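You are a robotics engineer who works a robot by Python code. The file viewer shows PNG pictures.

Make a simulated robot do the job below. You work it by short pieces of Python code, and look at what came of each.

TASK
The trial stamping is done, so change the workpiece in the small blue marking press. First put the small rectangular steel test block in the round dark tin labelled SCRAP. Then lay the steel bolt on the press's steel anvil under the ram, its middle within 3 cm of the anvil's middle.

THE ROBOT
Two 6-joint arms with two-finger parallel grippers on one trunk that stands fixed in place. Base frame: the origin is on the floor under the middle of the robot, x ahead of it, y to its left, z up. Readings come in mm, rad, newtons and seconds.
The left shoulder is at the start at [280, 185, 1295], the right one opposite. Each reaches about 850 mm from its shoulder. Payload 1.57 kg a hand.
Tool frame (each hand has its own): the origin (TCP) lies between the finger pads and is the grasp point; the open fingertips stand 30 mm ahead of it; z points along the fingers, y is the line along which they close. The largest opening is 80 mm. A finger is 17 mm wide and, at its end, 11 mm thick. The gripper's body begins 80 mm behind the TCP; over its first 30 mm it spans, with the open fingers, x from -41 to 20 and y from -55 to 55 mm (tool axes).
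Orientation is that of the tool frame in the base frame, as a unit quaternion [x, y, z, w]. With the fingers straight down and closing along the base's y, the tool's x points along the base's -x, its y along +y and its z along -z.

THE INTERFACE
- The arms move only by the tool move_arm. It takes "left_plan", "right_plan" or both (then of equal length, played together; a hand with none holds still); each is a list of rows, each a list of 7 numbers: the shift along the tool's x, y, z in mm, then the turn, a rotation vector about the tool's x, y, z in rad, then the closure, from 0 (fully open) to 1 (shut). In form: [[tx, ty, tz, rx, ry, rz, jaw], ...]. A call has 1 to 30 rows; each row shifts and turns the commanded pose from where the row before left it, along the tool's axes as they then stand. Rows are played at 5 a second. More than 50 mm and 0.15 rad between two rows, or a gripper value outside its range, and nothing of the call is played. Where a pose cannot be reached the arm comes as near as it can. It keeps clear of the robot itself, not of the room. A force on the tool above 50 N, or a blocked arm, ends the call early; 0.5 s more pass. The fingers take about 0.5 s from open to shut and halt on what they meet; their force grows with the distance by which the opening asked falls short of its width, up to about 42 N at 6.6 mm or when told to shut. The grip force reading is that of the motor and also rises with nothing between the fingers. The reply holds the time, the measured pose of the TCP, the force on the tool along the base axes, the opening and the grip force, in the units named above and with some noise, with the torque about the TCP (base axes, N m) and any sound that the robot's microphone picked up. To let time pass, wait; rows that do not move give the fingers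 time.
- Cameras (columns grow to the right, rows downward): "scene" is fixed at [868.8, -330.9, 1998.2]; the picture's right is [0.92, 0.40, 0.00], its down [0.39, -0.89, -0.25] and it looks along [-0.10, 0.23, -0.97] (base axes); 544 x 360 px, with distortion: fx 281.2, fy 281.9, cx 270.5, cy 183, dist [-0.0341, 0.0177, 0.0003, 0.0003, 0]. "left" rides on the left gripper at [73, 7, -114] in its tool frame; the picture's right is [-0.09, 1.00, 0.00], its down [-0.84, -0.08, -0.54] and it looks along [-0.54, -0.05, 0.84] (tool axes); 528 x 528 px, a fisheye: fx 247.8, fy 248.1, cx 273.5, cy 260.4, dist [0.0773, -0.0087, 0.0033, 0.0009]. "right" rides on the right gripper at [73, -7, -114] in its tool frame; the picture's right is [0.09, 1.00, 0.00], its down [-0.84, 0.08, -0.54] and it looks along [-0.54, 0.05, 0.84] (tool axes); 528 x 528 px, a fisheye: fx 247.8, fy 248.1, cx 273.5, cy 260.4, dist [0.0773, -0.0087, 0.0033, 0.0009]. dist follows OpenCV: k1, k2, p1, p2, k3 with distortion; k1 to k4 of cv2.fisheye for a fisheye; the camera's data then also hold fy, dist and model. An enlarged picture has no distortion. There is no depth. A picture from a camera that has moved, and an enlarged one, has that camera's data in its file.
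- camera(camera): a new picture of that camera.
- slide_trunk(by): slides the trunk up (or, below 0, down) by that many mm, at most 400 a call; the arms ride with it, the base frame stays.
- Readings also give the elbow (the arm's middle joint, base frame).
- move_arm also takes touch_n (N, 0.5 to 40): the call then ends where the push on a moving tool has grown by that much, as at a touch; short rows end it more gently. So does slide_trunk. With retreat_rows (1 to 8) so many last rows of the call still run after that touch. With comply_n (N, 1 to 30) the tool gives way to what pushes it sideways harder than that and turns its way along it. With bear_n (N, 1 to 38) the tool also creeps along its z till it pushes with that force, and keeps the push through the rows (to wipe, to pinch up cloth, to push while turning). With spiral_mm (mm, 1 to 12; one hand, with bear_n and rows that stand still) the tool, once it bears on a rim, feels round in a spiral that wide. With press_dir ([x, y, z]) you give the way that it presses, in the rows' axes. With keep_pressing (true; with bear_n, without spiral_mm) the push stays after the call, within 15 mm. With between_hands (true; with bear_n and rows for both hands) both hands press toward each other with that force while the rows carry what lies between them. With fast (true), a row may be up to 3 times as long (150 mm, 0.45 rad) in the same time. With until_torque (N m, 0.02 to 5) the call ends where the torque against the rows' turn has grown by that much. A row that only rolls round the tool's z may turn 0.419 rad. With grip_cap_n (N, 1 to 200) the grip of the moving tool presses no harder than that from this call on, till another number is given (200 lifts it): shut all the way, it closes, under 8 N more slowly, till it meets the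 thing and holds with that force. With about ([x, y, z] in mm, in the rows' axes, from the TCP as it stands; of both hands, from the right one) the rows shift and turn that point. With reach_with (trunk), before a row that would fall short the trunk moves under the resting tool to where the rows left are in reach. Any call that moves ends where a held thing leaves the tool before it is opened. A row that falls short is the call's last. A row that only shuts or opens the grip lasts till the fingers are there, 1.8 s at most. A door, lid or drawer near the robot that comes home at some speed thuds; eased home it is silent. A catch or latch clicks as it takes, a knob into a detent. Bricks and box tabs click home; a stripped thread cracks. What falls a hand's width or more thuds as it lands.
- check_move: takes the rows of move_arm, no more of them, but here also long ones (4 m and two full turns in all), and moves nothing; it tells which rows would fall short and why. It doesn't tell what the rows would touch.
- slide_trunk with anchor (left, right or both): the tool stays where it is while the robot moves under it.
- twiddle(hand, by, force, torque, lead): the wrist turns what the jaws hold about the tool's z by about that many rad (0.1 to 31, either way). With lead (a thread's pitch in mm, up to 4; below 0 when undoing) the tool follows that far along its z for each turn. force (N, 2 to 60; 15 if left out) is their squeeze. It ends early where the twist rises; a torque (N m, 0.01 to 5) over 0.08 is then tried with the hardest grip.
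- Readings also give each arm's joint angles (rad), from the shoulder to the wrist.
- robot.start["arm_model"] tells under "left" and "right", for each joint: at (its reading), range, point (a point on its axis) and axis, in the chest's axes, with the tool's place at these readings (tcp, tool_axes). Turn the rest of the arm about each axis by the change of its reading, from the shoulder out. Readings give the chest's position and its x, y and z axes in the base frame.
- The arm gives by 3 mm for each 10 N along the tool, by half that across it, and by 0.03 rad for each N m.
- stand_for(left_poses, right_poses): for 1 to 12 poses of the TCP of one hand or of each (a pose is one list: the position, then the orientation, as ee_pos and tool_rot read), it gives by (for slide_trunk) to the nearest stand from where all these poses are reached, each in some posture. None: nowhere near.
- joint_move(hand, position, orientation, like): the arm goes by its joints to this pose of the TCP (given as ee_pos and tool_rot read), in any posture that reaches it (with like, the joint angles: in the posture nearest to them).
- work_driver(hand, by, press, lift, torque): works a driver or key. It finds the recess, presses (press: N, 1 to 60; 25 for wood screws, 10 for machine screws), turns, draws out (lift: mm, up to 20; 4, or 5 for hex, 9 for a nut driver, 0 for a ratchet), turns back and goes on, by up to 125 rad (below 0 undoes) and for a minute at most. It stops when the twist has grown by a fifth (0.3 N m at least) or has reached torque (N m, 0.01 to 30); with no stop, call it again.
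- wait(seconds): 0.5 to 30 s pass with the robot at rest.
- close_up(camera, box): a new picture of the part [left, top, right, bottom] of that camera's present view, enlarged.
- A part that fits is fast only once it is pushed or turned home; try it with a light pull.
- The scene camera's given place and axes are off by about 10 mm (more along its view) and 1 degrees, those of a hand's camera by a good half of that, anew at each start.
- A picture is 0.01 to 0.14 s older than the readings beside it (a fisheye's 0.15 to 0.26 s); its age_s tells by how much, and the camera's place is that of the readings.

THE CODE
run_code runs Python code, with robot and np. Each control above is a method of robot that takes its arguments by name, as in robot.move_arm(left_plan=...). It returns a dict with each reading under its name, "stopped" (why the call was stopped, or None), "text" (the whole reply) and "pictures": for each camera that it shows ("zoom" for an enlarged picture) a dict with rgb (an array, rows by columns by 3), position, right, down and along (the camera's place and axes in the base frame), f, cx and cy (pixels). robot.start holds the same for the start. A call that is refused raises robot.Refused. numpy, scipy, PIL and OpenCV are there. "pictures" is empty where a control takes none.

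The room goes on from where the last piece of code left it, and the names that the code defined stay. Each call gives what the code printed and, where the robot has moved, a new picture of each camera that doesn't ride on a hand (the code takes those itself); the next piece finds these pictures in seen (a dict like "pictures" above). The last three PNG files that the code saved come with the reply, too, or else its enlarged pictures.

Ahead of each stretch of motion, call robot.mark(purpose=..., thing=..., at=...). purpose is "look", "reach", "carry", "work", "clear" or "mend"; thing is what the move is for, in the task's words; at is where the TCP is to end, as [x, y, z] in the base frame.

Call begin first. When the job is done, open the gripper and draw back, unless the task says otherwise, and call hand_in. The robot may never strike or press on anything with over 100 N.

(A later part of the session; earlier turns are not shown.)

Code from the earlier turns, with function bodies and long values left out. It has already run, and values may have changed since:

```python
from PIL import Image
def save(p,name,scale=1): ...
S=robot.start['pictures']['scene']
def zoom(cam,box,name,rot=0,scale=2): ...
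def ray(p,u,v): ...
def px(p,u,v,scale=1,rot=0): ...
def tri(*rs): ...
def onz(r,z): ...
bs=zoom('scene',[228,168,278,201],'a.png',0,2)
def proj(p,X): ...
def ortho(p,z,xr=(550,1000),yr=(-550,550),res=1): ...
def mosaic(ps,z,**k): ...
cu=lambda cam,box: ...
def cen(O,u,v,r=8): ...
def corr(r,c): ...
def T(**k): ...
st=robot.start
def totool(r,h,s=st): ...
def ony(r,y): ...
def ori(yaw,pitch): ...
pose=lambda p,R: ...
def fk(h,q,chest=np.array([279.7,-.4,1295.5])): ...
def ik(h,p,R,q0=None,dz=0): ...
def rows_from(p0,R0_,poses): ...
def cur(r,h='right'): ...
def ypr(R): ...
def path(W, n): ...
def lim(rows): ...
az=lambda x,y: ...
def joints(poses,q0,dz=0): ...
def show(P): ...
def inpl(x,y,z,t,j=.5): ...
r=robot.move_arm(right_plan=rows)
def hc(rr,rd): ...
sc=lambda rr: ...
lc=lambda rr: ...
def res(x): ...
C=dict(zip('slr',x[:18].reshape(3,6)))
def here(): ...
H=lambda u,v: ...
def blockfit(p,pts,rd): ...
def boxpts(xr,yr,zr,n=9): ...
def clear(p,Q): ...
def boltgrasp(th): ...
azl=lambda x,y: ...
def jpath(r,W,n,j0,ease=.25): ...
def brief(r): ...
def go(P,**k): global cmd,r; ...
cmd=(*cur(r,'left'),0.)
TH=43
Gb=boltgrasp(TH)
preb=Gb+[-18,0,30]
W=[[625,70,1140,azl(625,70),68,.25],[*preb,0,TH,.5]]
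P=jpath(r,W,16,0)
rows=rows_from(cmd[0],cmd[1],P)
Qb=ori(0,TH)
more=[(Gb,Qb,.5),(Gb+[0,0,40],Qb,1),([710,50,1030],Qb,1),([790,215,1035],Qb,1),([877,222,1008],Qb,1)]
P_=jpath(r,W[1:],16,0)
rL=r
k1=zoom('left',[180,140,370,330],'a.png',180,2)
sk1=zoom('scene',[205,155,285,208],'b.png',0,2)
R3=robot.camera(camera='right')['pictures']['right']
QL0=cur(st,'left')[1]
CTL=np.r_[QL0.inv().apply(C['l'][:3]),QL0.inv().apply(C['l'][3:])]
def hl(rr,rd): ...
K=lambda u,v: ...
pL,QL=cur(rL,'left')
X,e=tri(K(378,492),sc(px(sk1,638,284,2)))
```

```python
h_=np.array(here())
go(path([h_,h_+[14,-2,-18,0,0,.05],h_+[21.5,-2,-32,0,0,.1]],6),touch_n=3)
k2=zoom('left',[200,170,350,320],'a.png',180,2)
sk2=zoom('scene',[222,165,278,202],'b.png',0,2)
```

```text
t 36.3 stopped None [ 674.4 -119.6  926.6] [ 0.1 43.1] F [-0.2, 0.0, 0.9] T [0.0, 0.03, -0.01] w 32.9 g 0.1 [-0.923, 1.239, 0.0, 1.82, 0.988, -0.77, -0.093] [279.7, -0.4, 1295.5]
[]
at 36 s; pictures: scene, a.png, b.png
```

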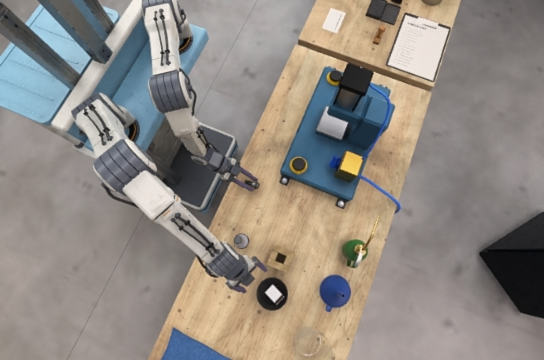

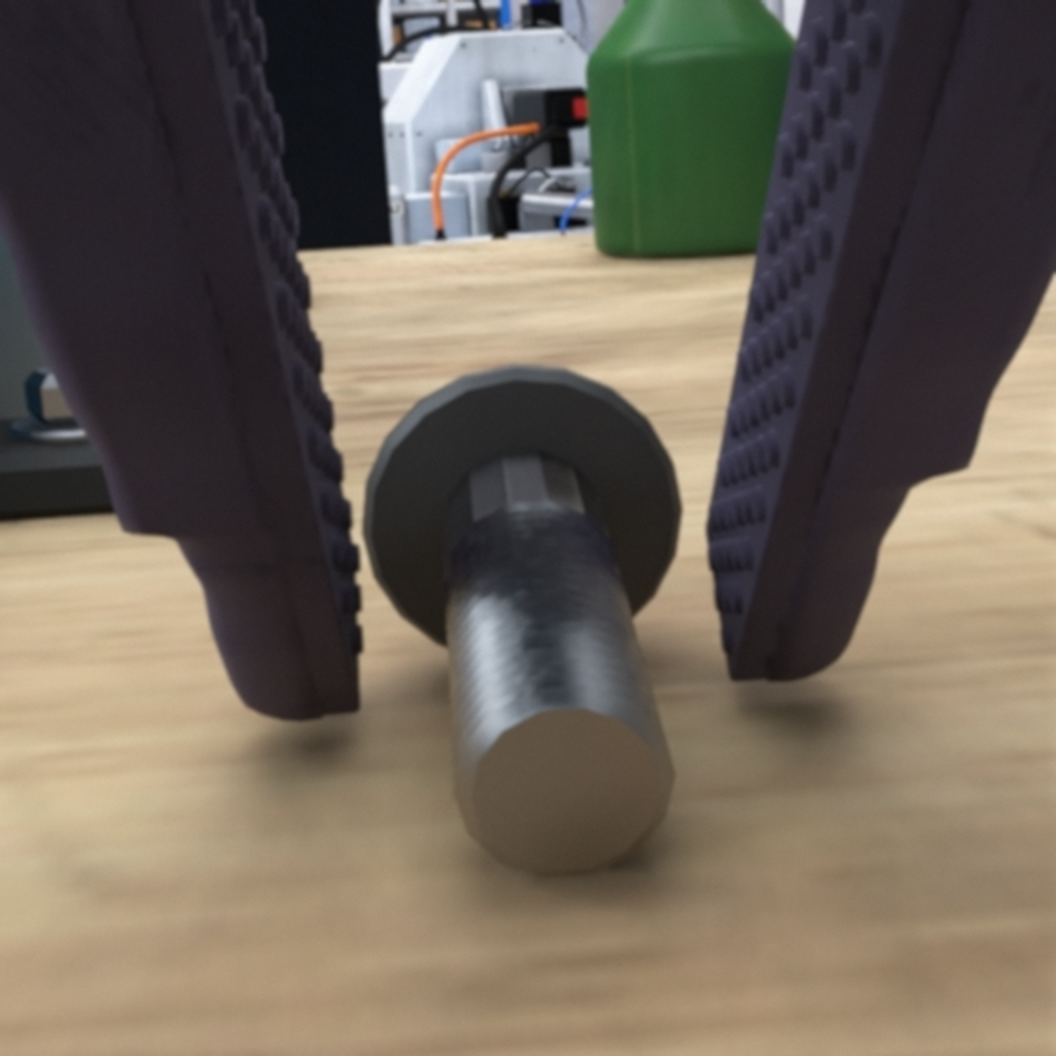

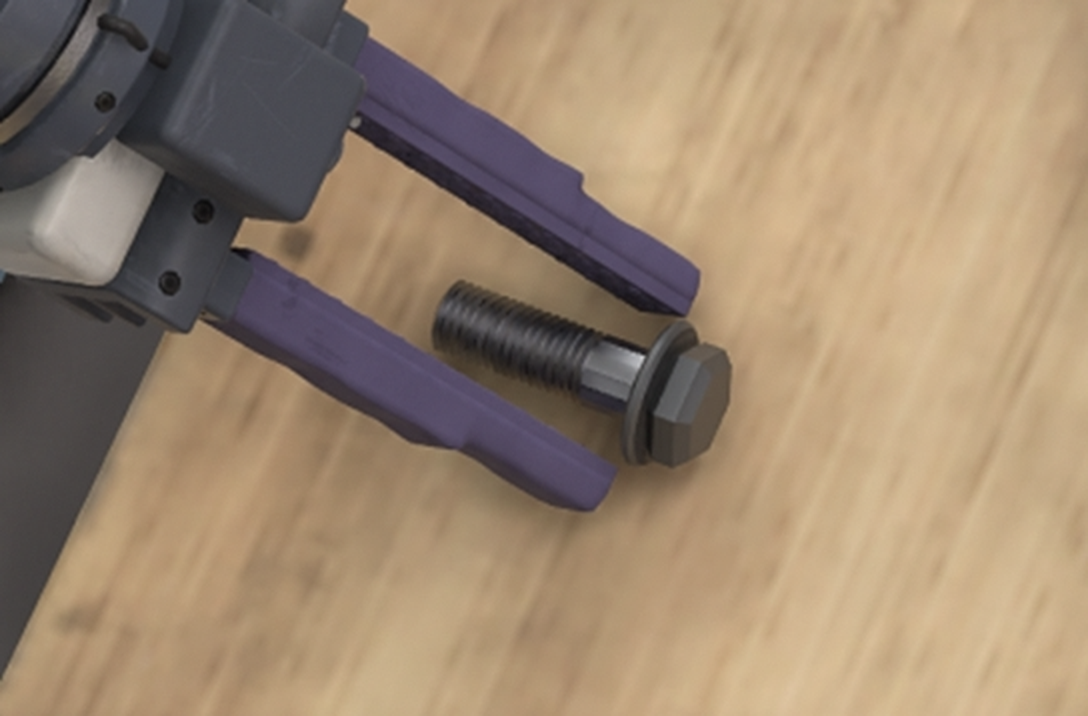

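```python
go([(cmd[0]+[-.8,0,0],cmd[1],.72),(cmd[0]+[-.8,0,0],cmd[1],1.0)]);rG3=r;cG3=cmd
k3=zoom('left',[200,170,350,320],'a.png',180,1.5)
if 12<r['left_grip_width']<19:
    robot.mark(purpose='carry',thing='steel bolt',at=[877,221,1006])
    h_=np.array(here())
    go(path([h_,h_+[0,1,18,0,0,0],h_+[2,14,45,0,0,0]],6))
    k4=zoom('left',[200,170,350,320],'b.png',180,1.5)
sk4=zoom('scene',[222,160,278,197],'c.png',0,2)
```

```text
t 37.2 stopped None [ 673.5 -119.5  927.5] [ 0.1 43.1] F [0.5, -0.5, 0.9] T [-0.01, -0.03, -0.01] w 14.7 g 41.6 [-0.927, 1.239, 0.0, 1.819, 0.991, -0.771, -0.093] [279.7, -0.4, 1295.6]
[]
t 38.9 stopped None [ 674.6 -106.7  971.9] [ 0.1 43.2] F [0.4, -0.4, -1.3] T [0.02, 0.01, -0.02] w 14.7 g 41.8 [-0.899, 1.1, 0.0, 1.951, 0.969, -0.764, -0.098] [279.8, -0.4, 1295.5]
[]
at 39 s; pictures: scene, a.png, b.png, c.png
```

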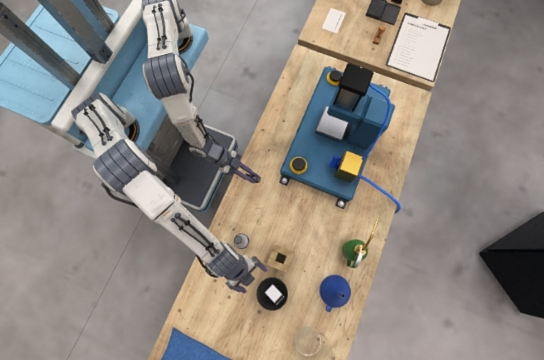

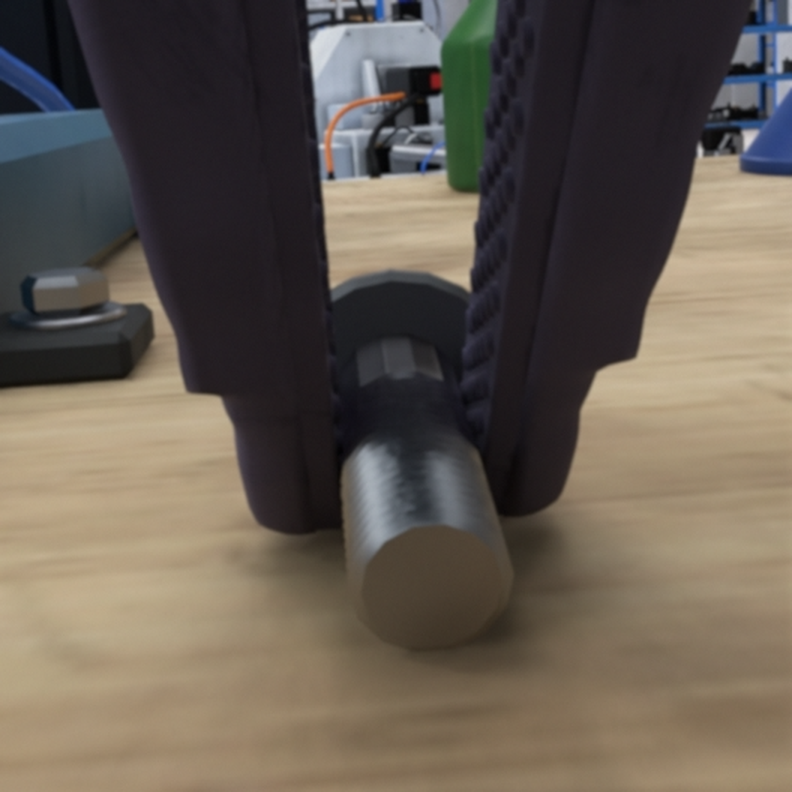

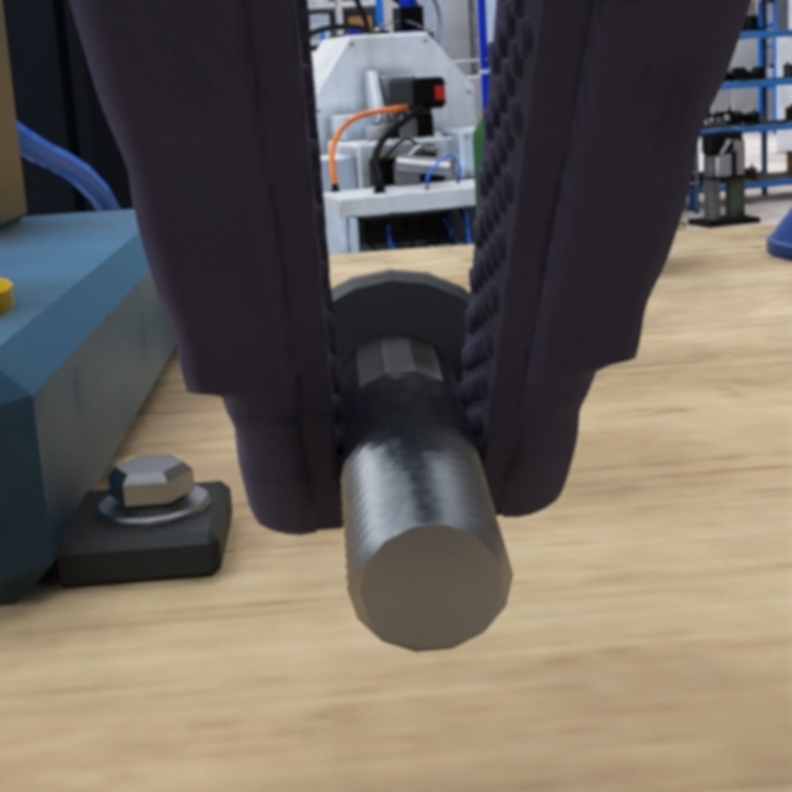

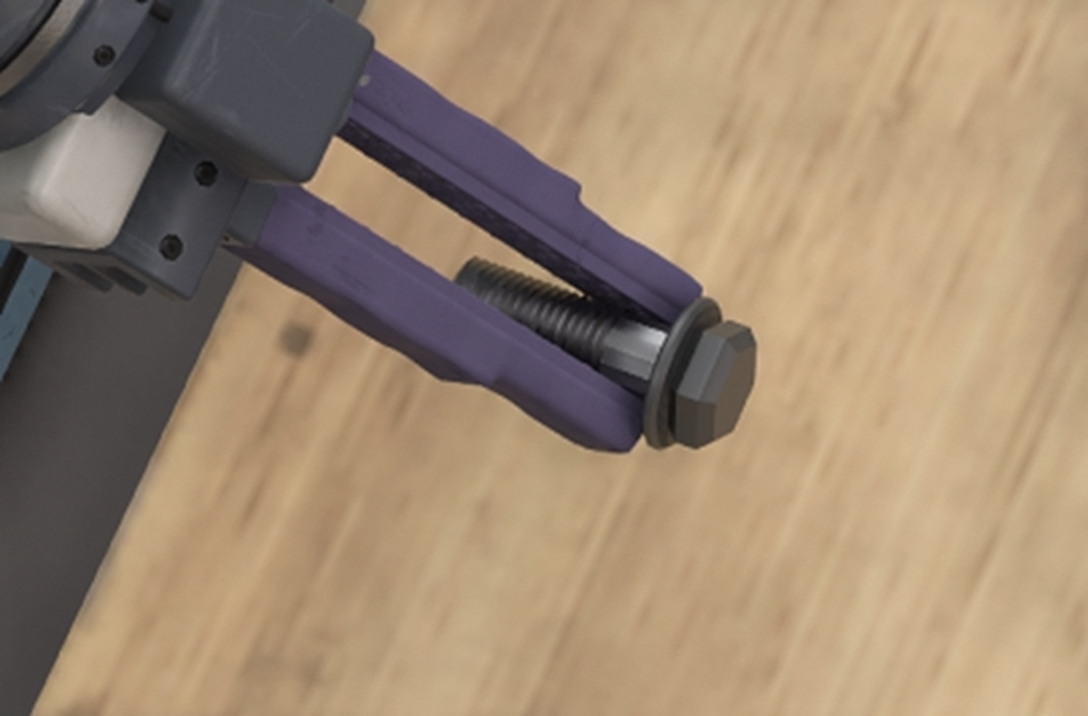

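```python
P=path([here(),[695,0,1008,0,TH,1],[730,140,1025,0,TH,1],[795,213,1028,0,TH,1],[860,220.5,1020,0,TH,1]],20)
rows=rows_from(cmd[0],cmd[1],P);t=robot.check_move(left_plan=rows)['text'];print(lim(rows),t)
print([round(clear(p,Q),1) for p,Q,j in P[-4:]],clear(np.array([878,220.5,1011]),Qb),clear(np.array([879,220.5,1006.7]),Qb))
if t.startswith('every'):
    go(P);rL2=r
    k5=zoom('left',[160,160,390,390],'a.png',180,2)
    sk5=zoom('scene',[280,75,380,150],'b.png',0,2)
```

```text
(np.float64(29.5), np.float64(0.0)) every row is in reach
[np.float64(59.7), np.float64(43.2), np.float64(31.7), np.float64(25.9)] 8.322527719817389 9.820687801038519
t 43.2 stopped None [ 857.6  221.6 1021.9] [ 0.1 43.2] F [0.2, 0.4, -1.8] T [-0.02, 0.04, -0.01] w 14.7 g 42.4 [0.089, 0.997, 0.0, 1.843, -0.133, -0.517, 0.058] [279.8, -0.3, 1295.5]
[]
at 43 s; pictures: scene, a.png, b.png
```

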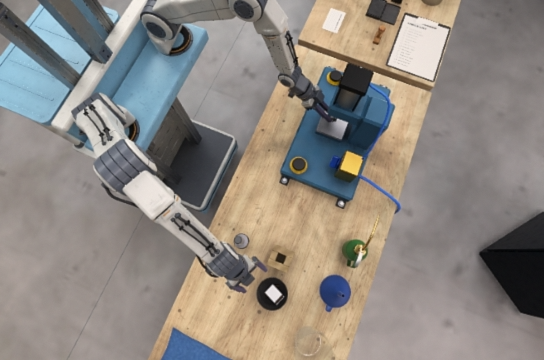

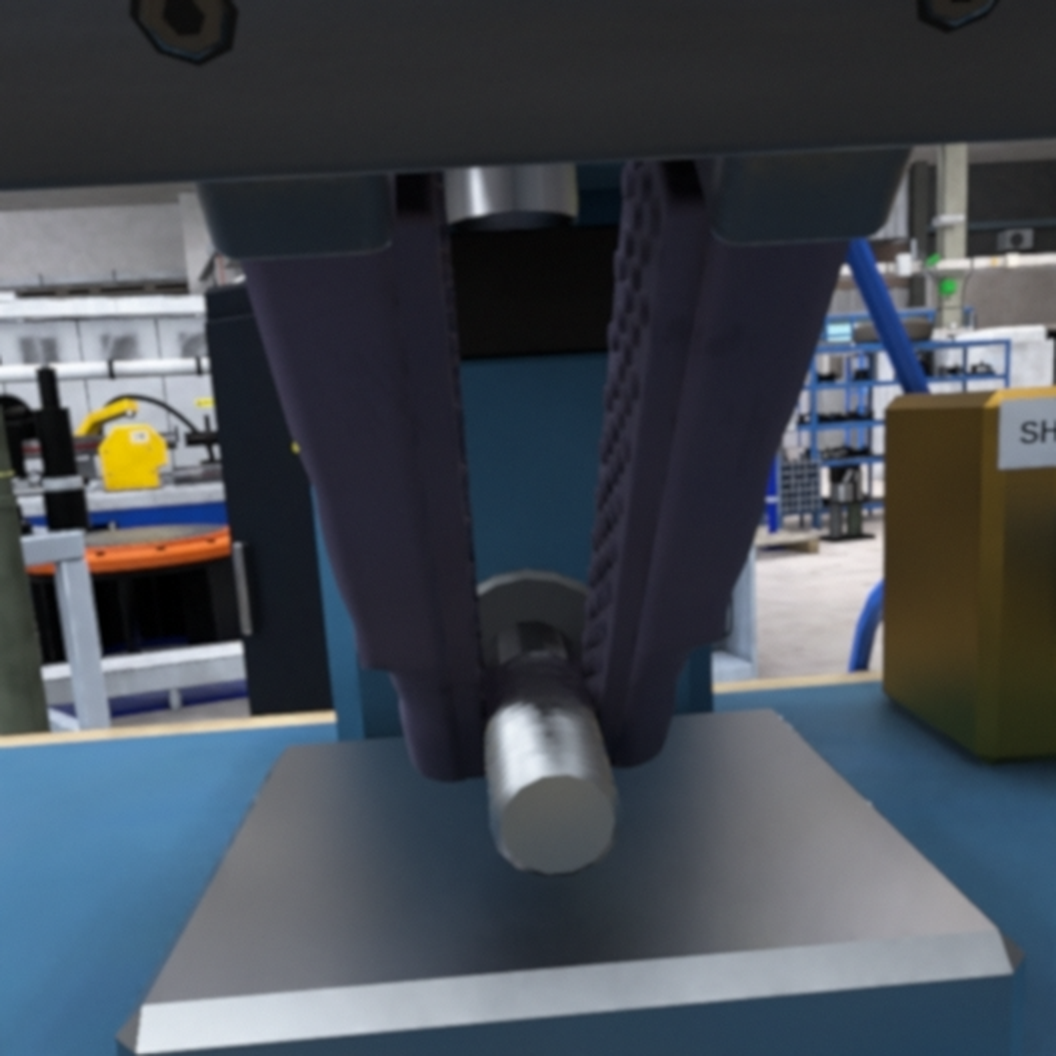

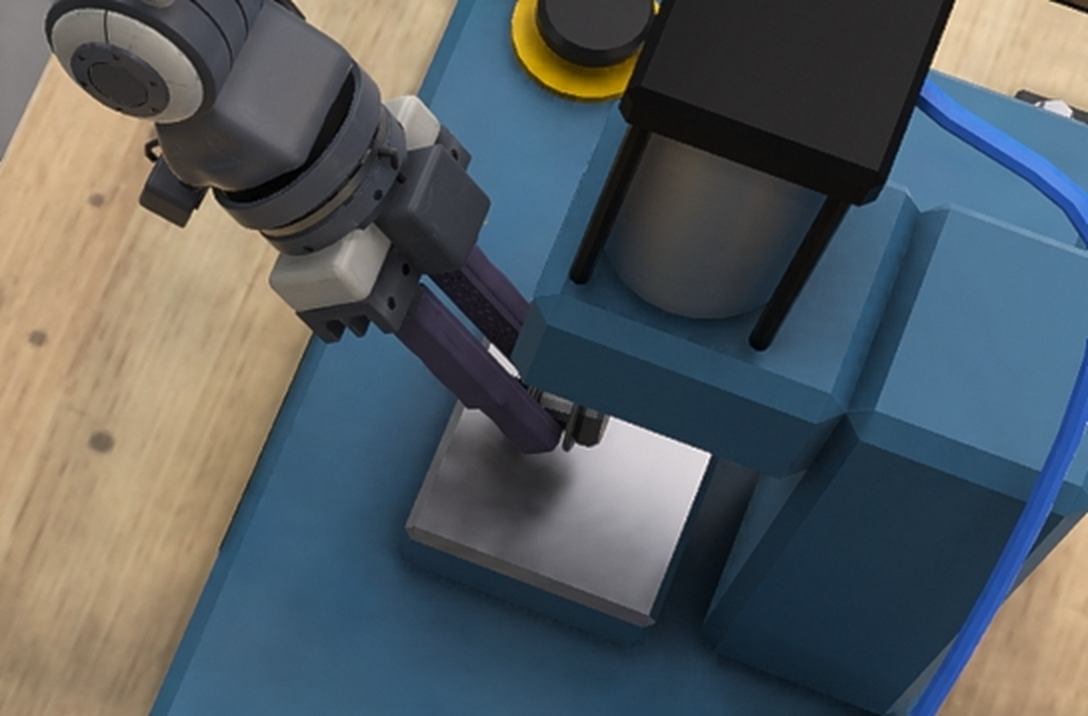

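```python
P=[(np.array(p,float),Qb,1.) for p in ([863,220.5,1018.5],[867.5,220.5,1016.5],[872,220.5,1014.5],[876,220.5,1012.5],[879,220.5,1010.5],[880,220.5,1008.5],[880,220.5,1007],[880,220.5,1005.8],[880,220.5,1004.6],[880,220.5,1003.4],[880,220.5,1002.2],[880,220.5,1001])]
go(P,touch_n=2.5)
k6=zoom('left',[160,150,390,380],'a.png',180,2)
sk6=zoom('scene',[280,75,380,150],'b.png',0,2)
```

```text
t 45.8 stopped stopped in row 10 (left hand): the force on the tool changed by as much as was asked; the commanded pose now lies on the row's line, as far along as the tool got [ 879.4  222.2 1006.8] [ 0. 43.] F [-0.2, 0.5, 1.6] T [0.0, -0.02, 0.01] w 14.7 g 41.7 [0.084, 1.065, 0.0, 1.731, -0.136, -0.476, 0.066] [279.7, -0.3, 1295.5]
["stopped in row 10 (left hand): the force on the tool changed by as much as was asked; the commanded pose now lies on the row's line, as far along as the tool got"]
at 46 s; pictures: scene, a.png, b.png
```

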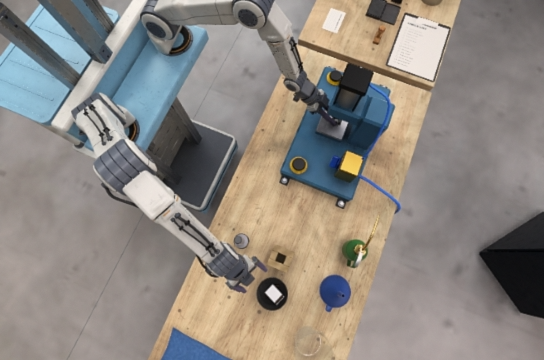

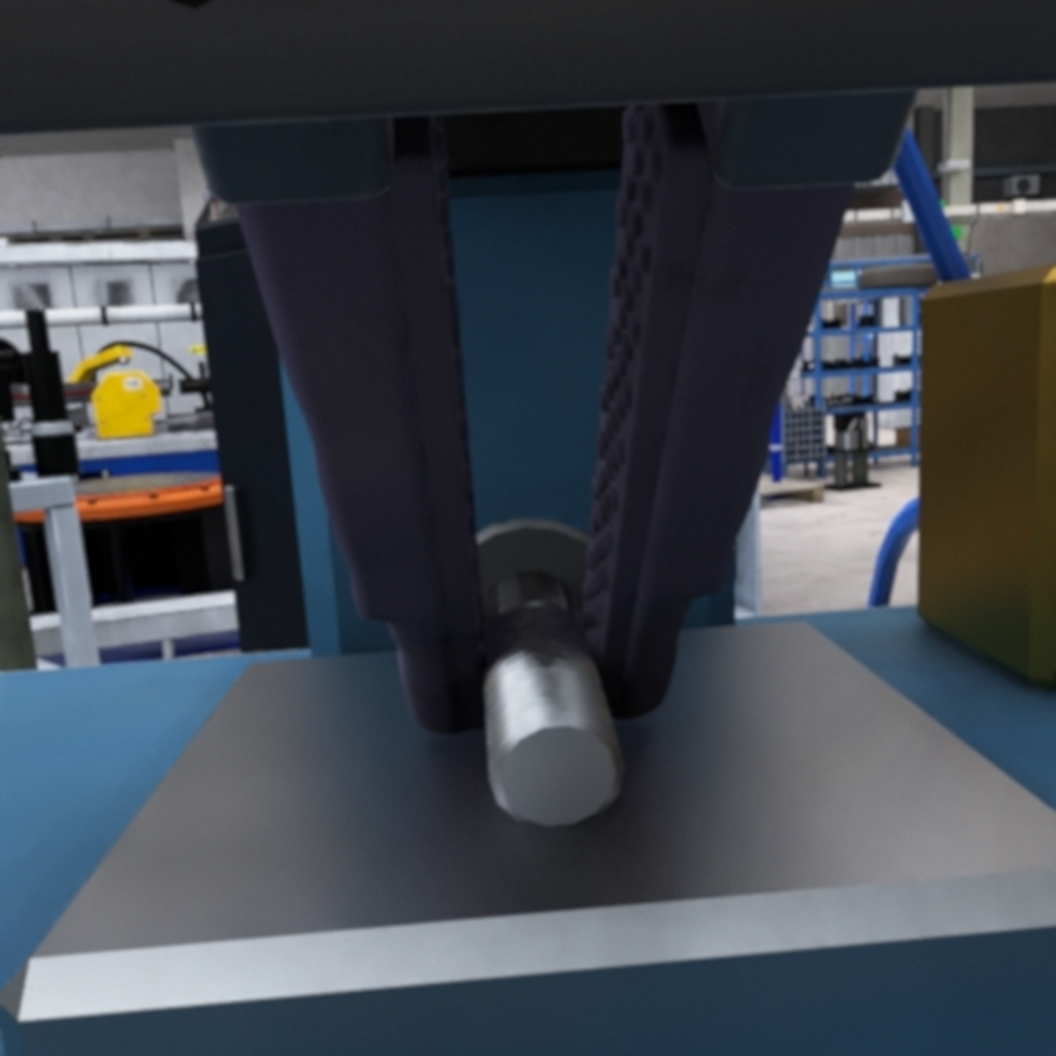

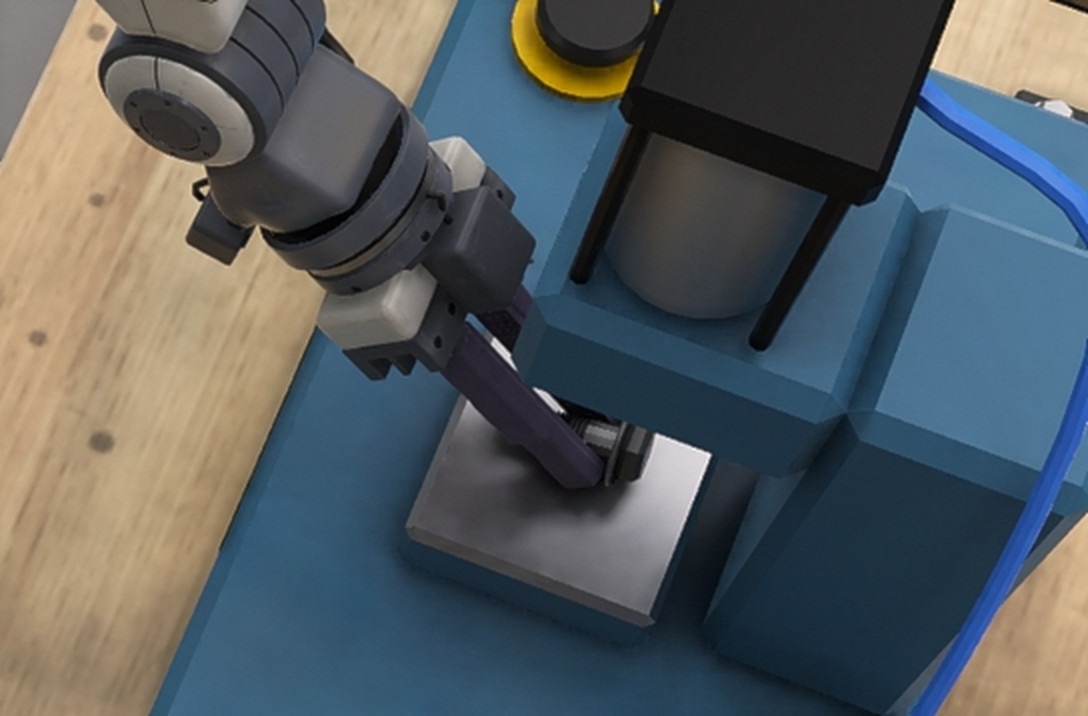

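```python
robot.mark(purpose='clear',thing='steel bolt',at=[725,222,1095])
go([(cmd[0],cmd[1],j) for j in (.86,.8,.74,.66,.6)])
k7=zoom('left',[160,150,390,380],'a.png',180,2)
sk7=zoom('scene',[300,100,370,146],'b.png',0,2)
```

```text
t 47.4 stopped None [ 879.   221.8 1007. ] [-0.  43.1] F [0.1, 0.7, 0.8] T [-0.01, -0.01, 0.01] w 32.0 g 0.1 [0.084, 1.063, 0.0, 1.735, -0.134, -0.478, 0.065] [279.7, -0.3, 1295.5]
[]
at 47 s; pictures: scene, a.png, b.png
```

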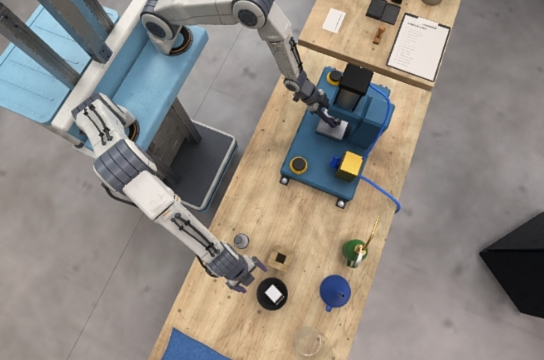

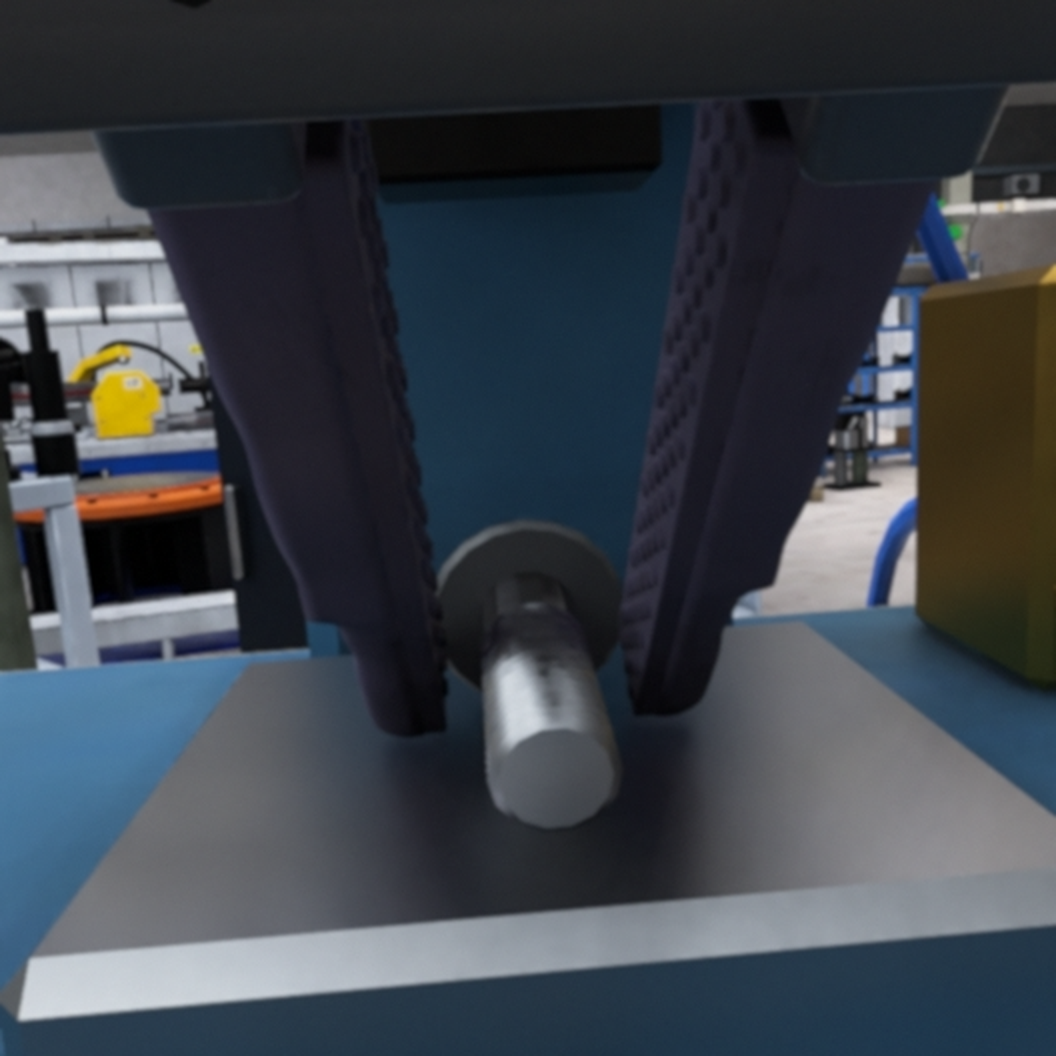

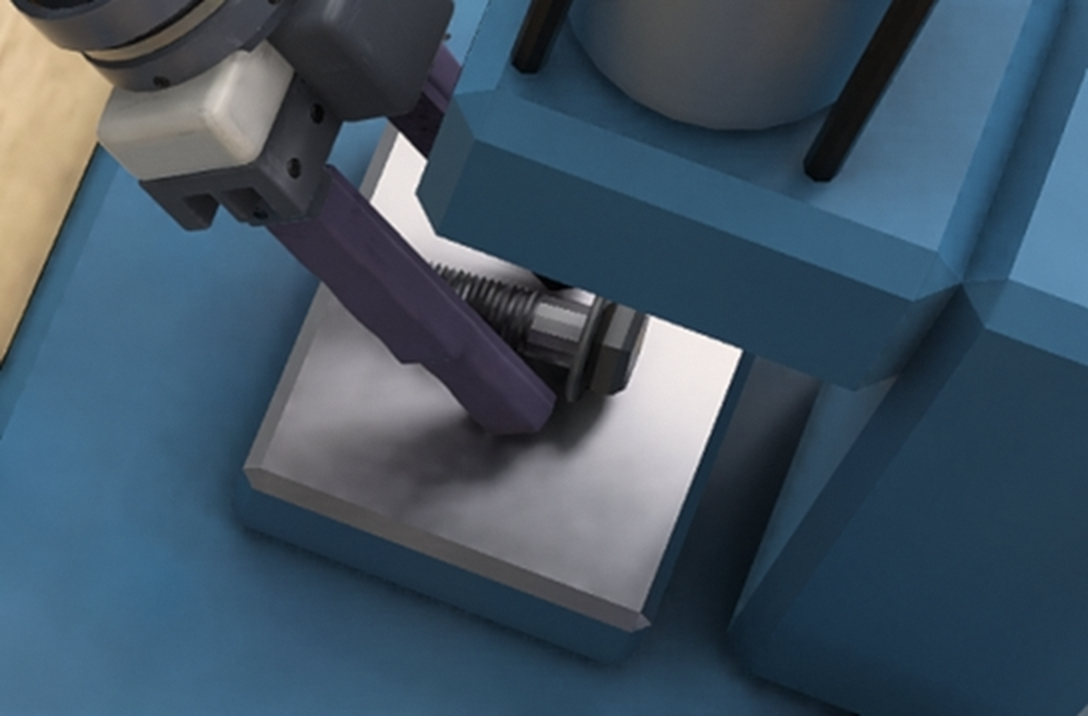

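```python
P=path([here(),[845,222,1032,0,TH,.4],[730,222,1085,0,TH+3,0]],10)
rows=rows_from(cmd[0],cmd[1],P);t=robot.check_move(left_plan=rows)['text'];print(lim(rows),t)
if not t.startswith('every'):
    P=path([here(),[845,222,1032,0,TH,.4],[745,222,1065,0,TH,0]],10)
    rows=rows_from(cmd[0],cmd[1],P);t=robot.check_move(left_plan=rows)['text'];print(lim(rows),t)
if t.startswith('every'):
    go(P+[P[-1]]);rE=r
    k8=zoom('left',[150,110,390,350],'a.png',180,2)
    sk8=zoom('scene',[300,100,370,146],'b.png',0,2)
    SE=robot.camera(camera='scene')['pictures']['scene']
    Image.fromarray(np.hstack([S['rgb'][:,150:470],SE['rgb'][:,150:470]])).resize((1280,720),Image.LANCZOS).save('c.png')
```

```text
(np.float64(21.4), np.float64(0.013)) every row is in reach
t 49.8 stopped None [ 729.2  220.  1084.9] [ 0.  45.8] F [0.3, 0.5, 0.5] T [0.01, 0.01, 0.0] w 79.1 g 0.1 [0.12, 0.66, 0.0, 2.379, -0.131, -0.67, 0.016] [279.7, -0.3, 1295.5]
[]
at 50 s; pictures: scene, a.png, b.png, c.png
```

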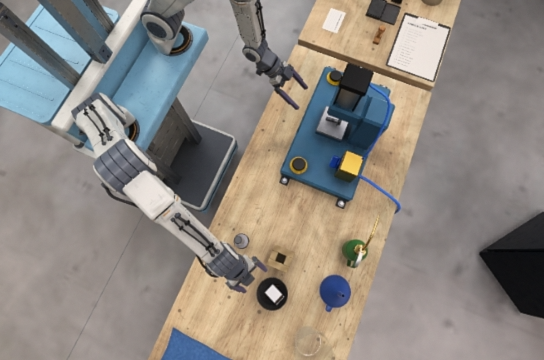

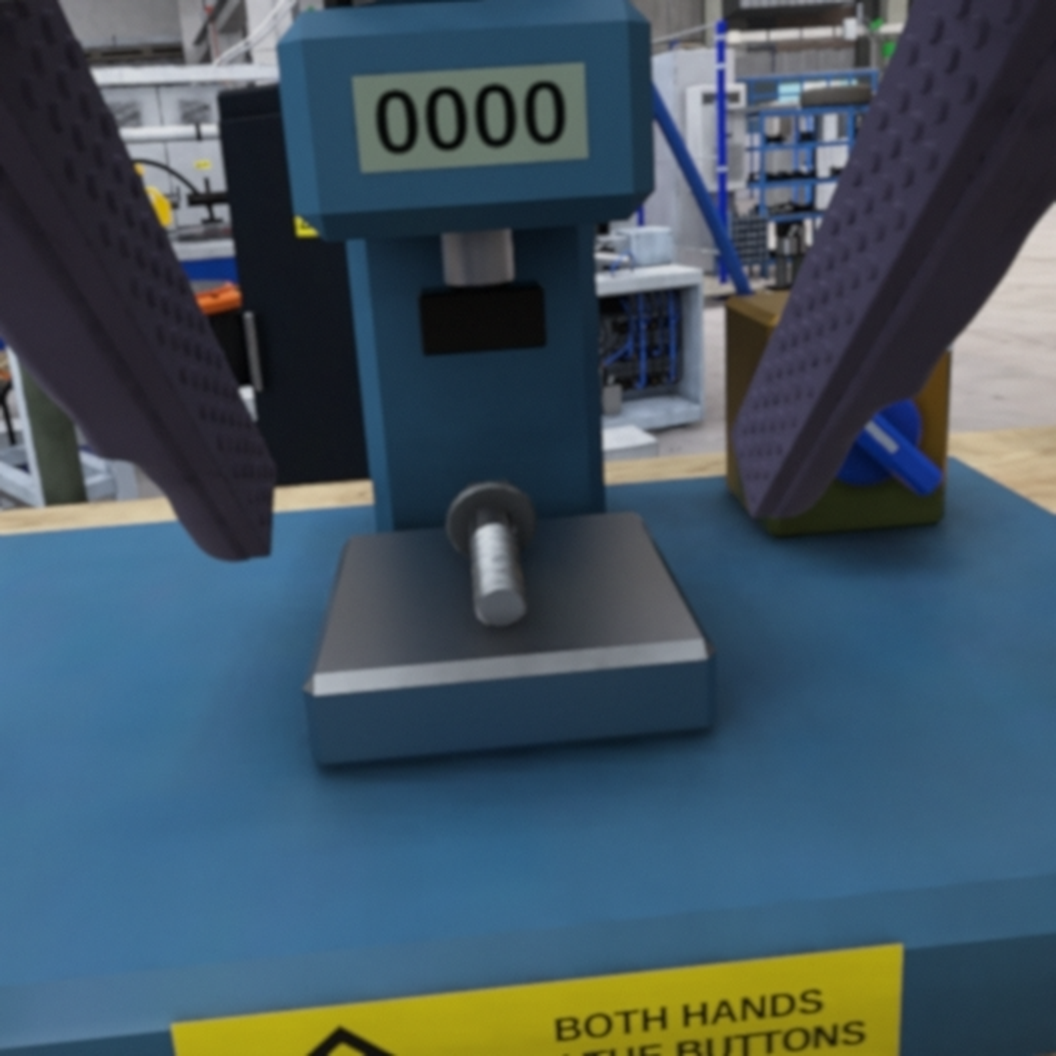

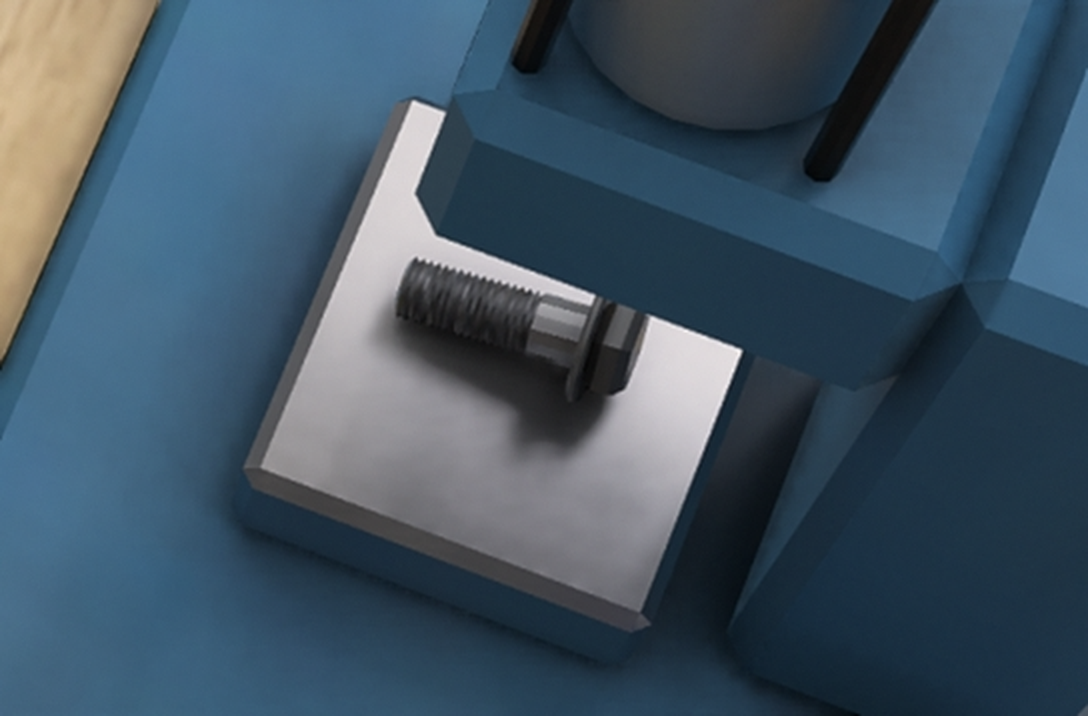

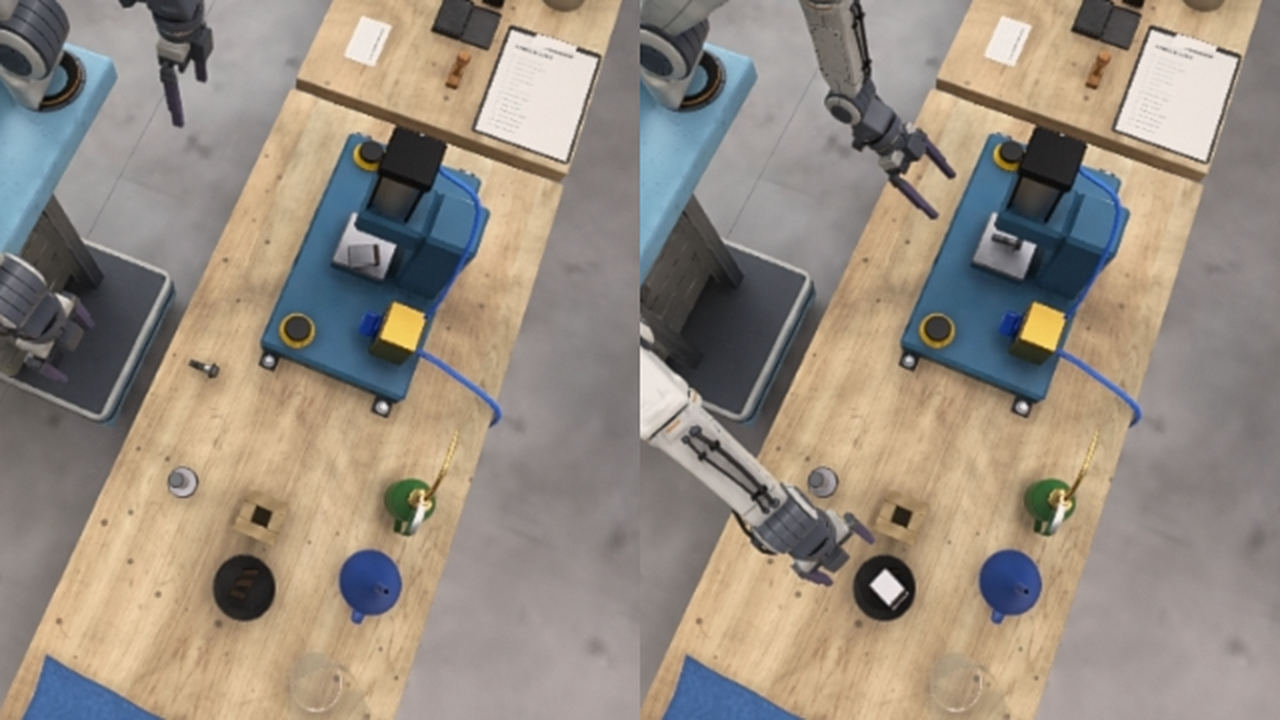

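```python
tip=onz(sc(px(sk8,407,287,2)),987);head=onz(sc(px(sk8,634,350,2)),997)
ac=(onz(sc(px(sk8,413,100,2)),979.4)+onz(sc(px(sk8,640,610,2)),979.4))/2
mid=(tip+head)/2;print(tip,head,mid,ac,np.linalg.norm((mid-ac)[:2]))
```

```text
[862.5 222.9 987. ] [921.1 223.1 997. ] [891.8 223.  992. ] [896.3 221.9 979.4] 4.708936574559367
at 50 s; pictures: none, as the robot has not moved
```

Request:
hand_in()

```text
Handed in.
```

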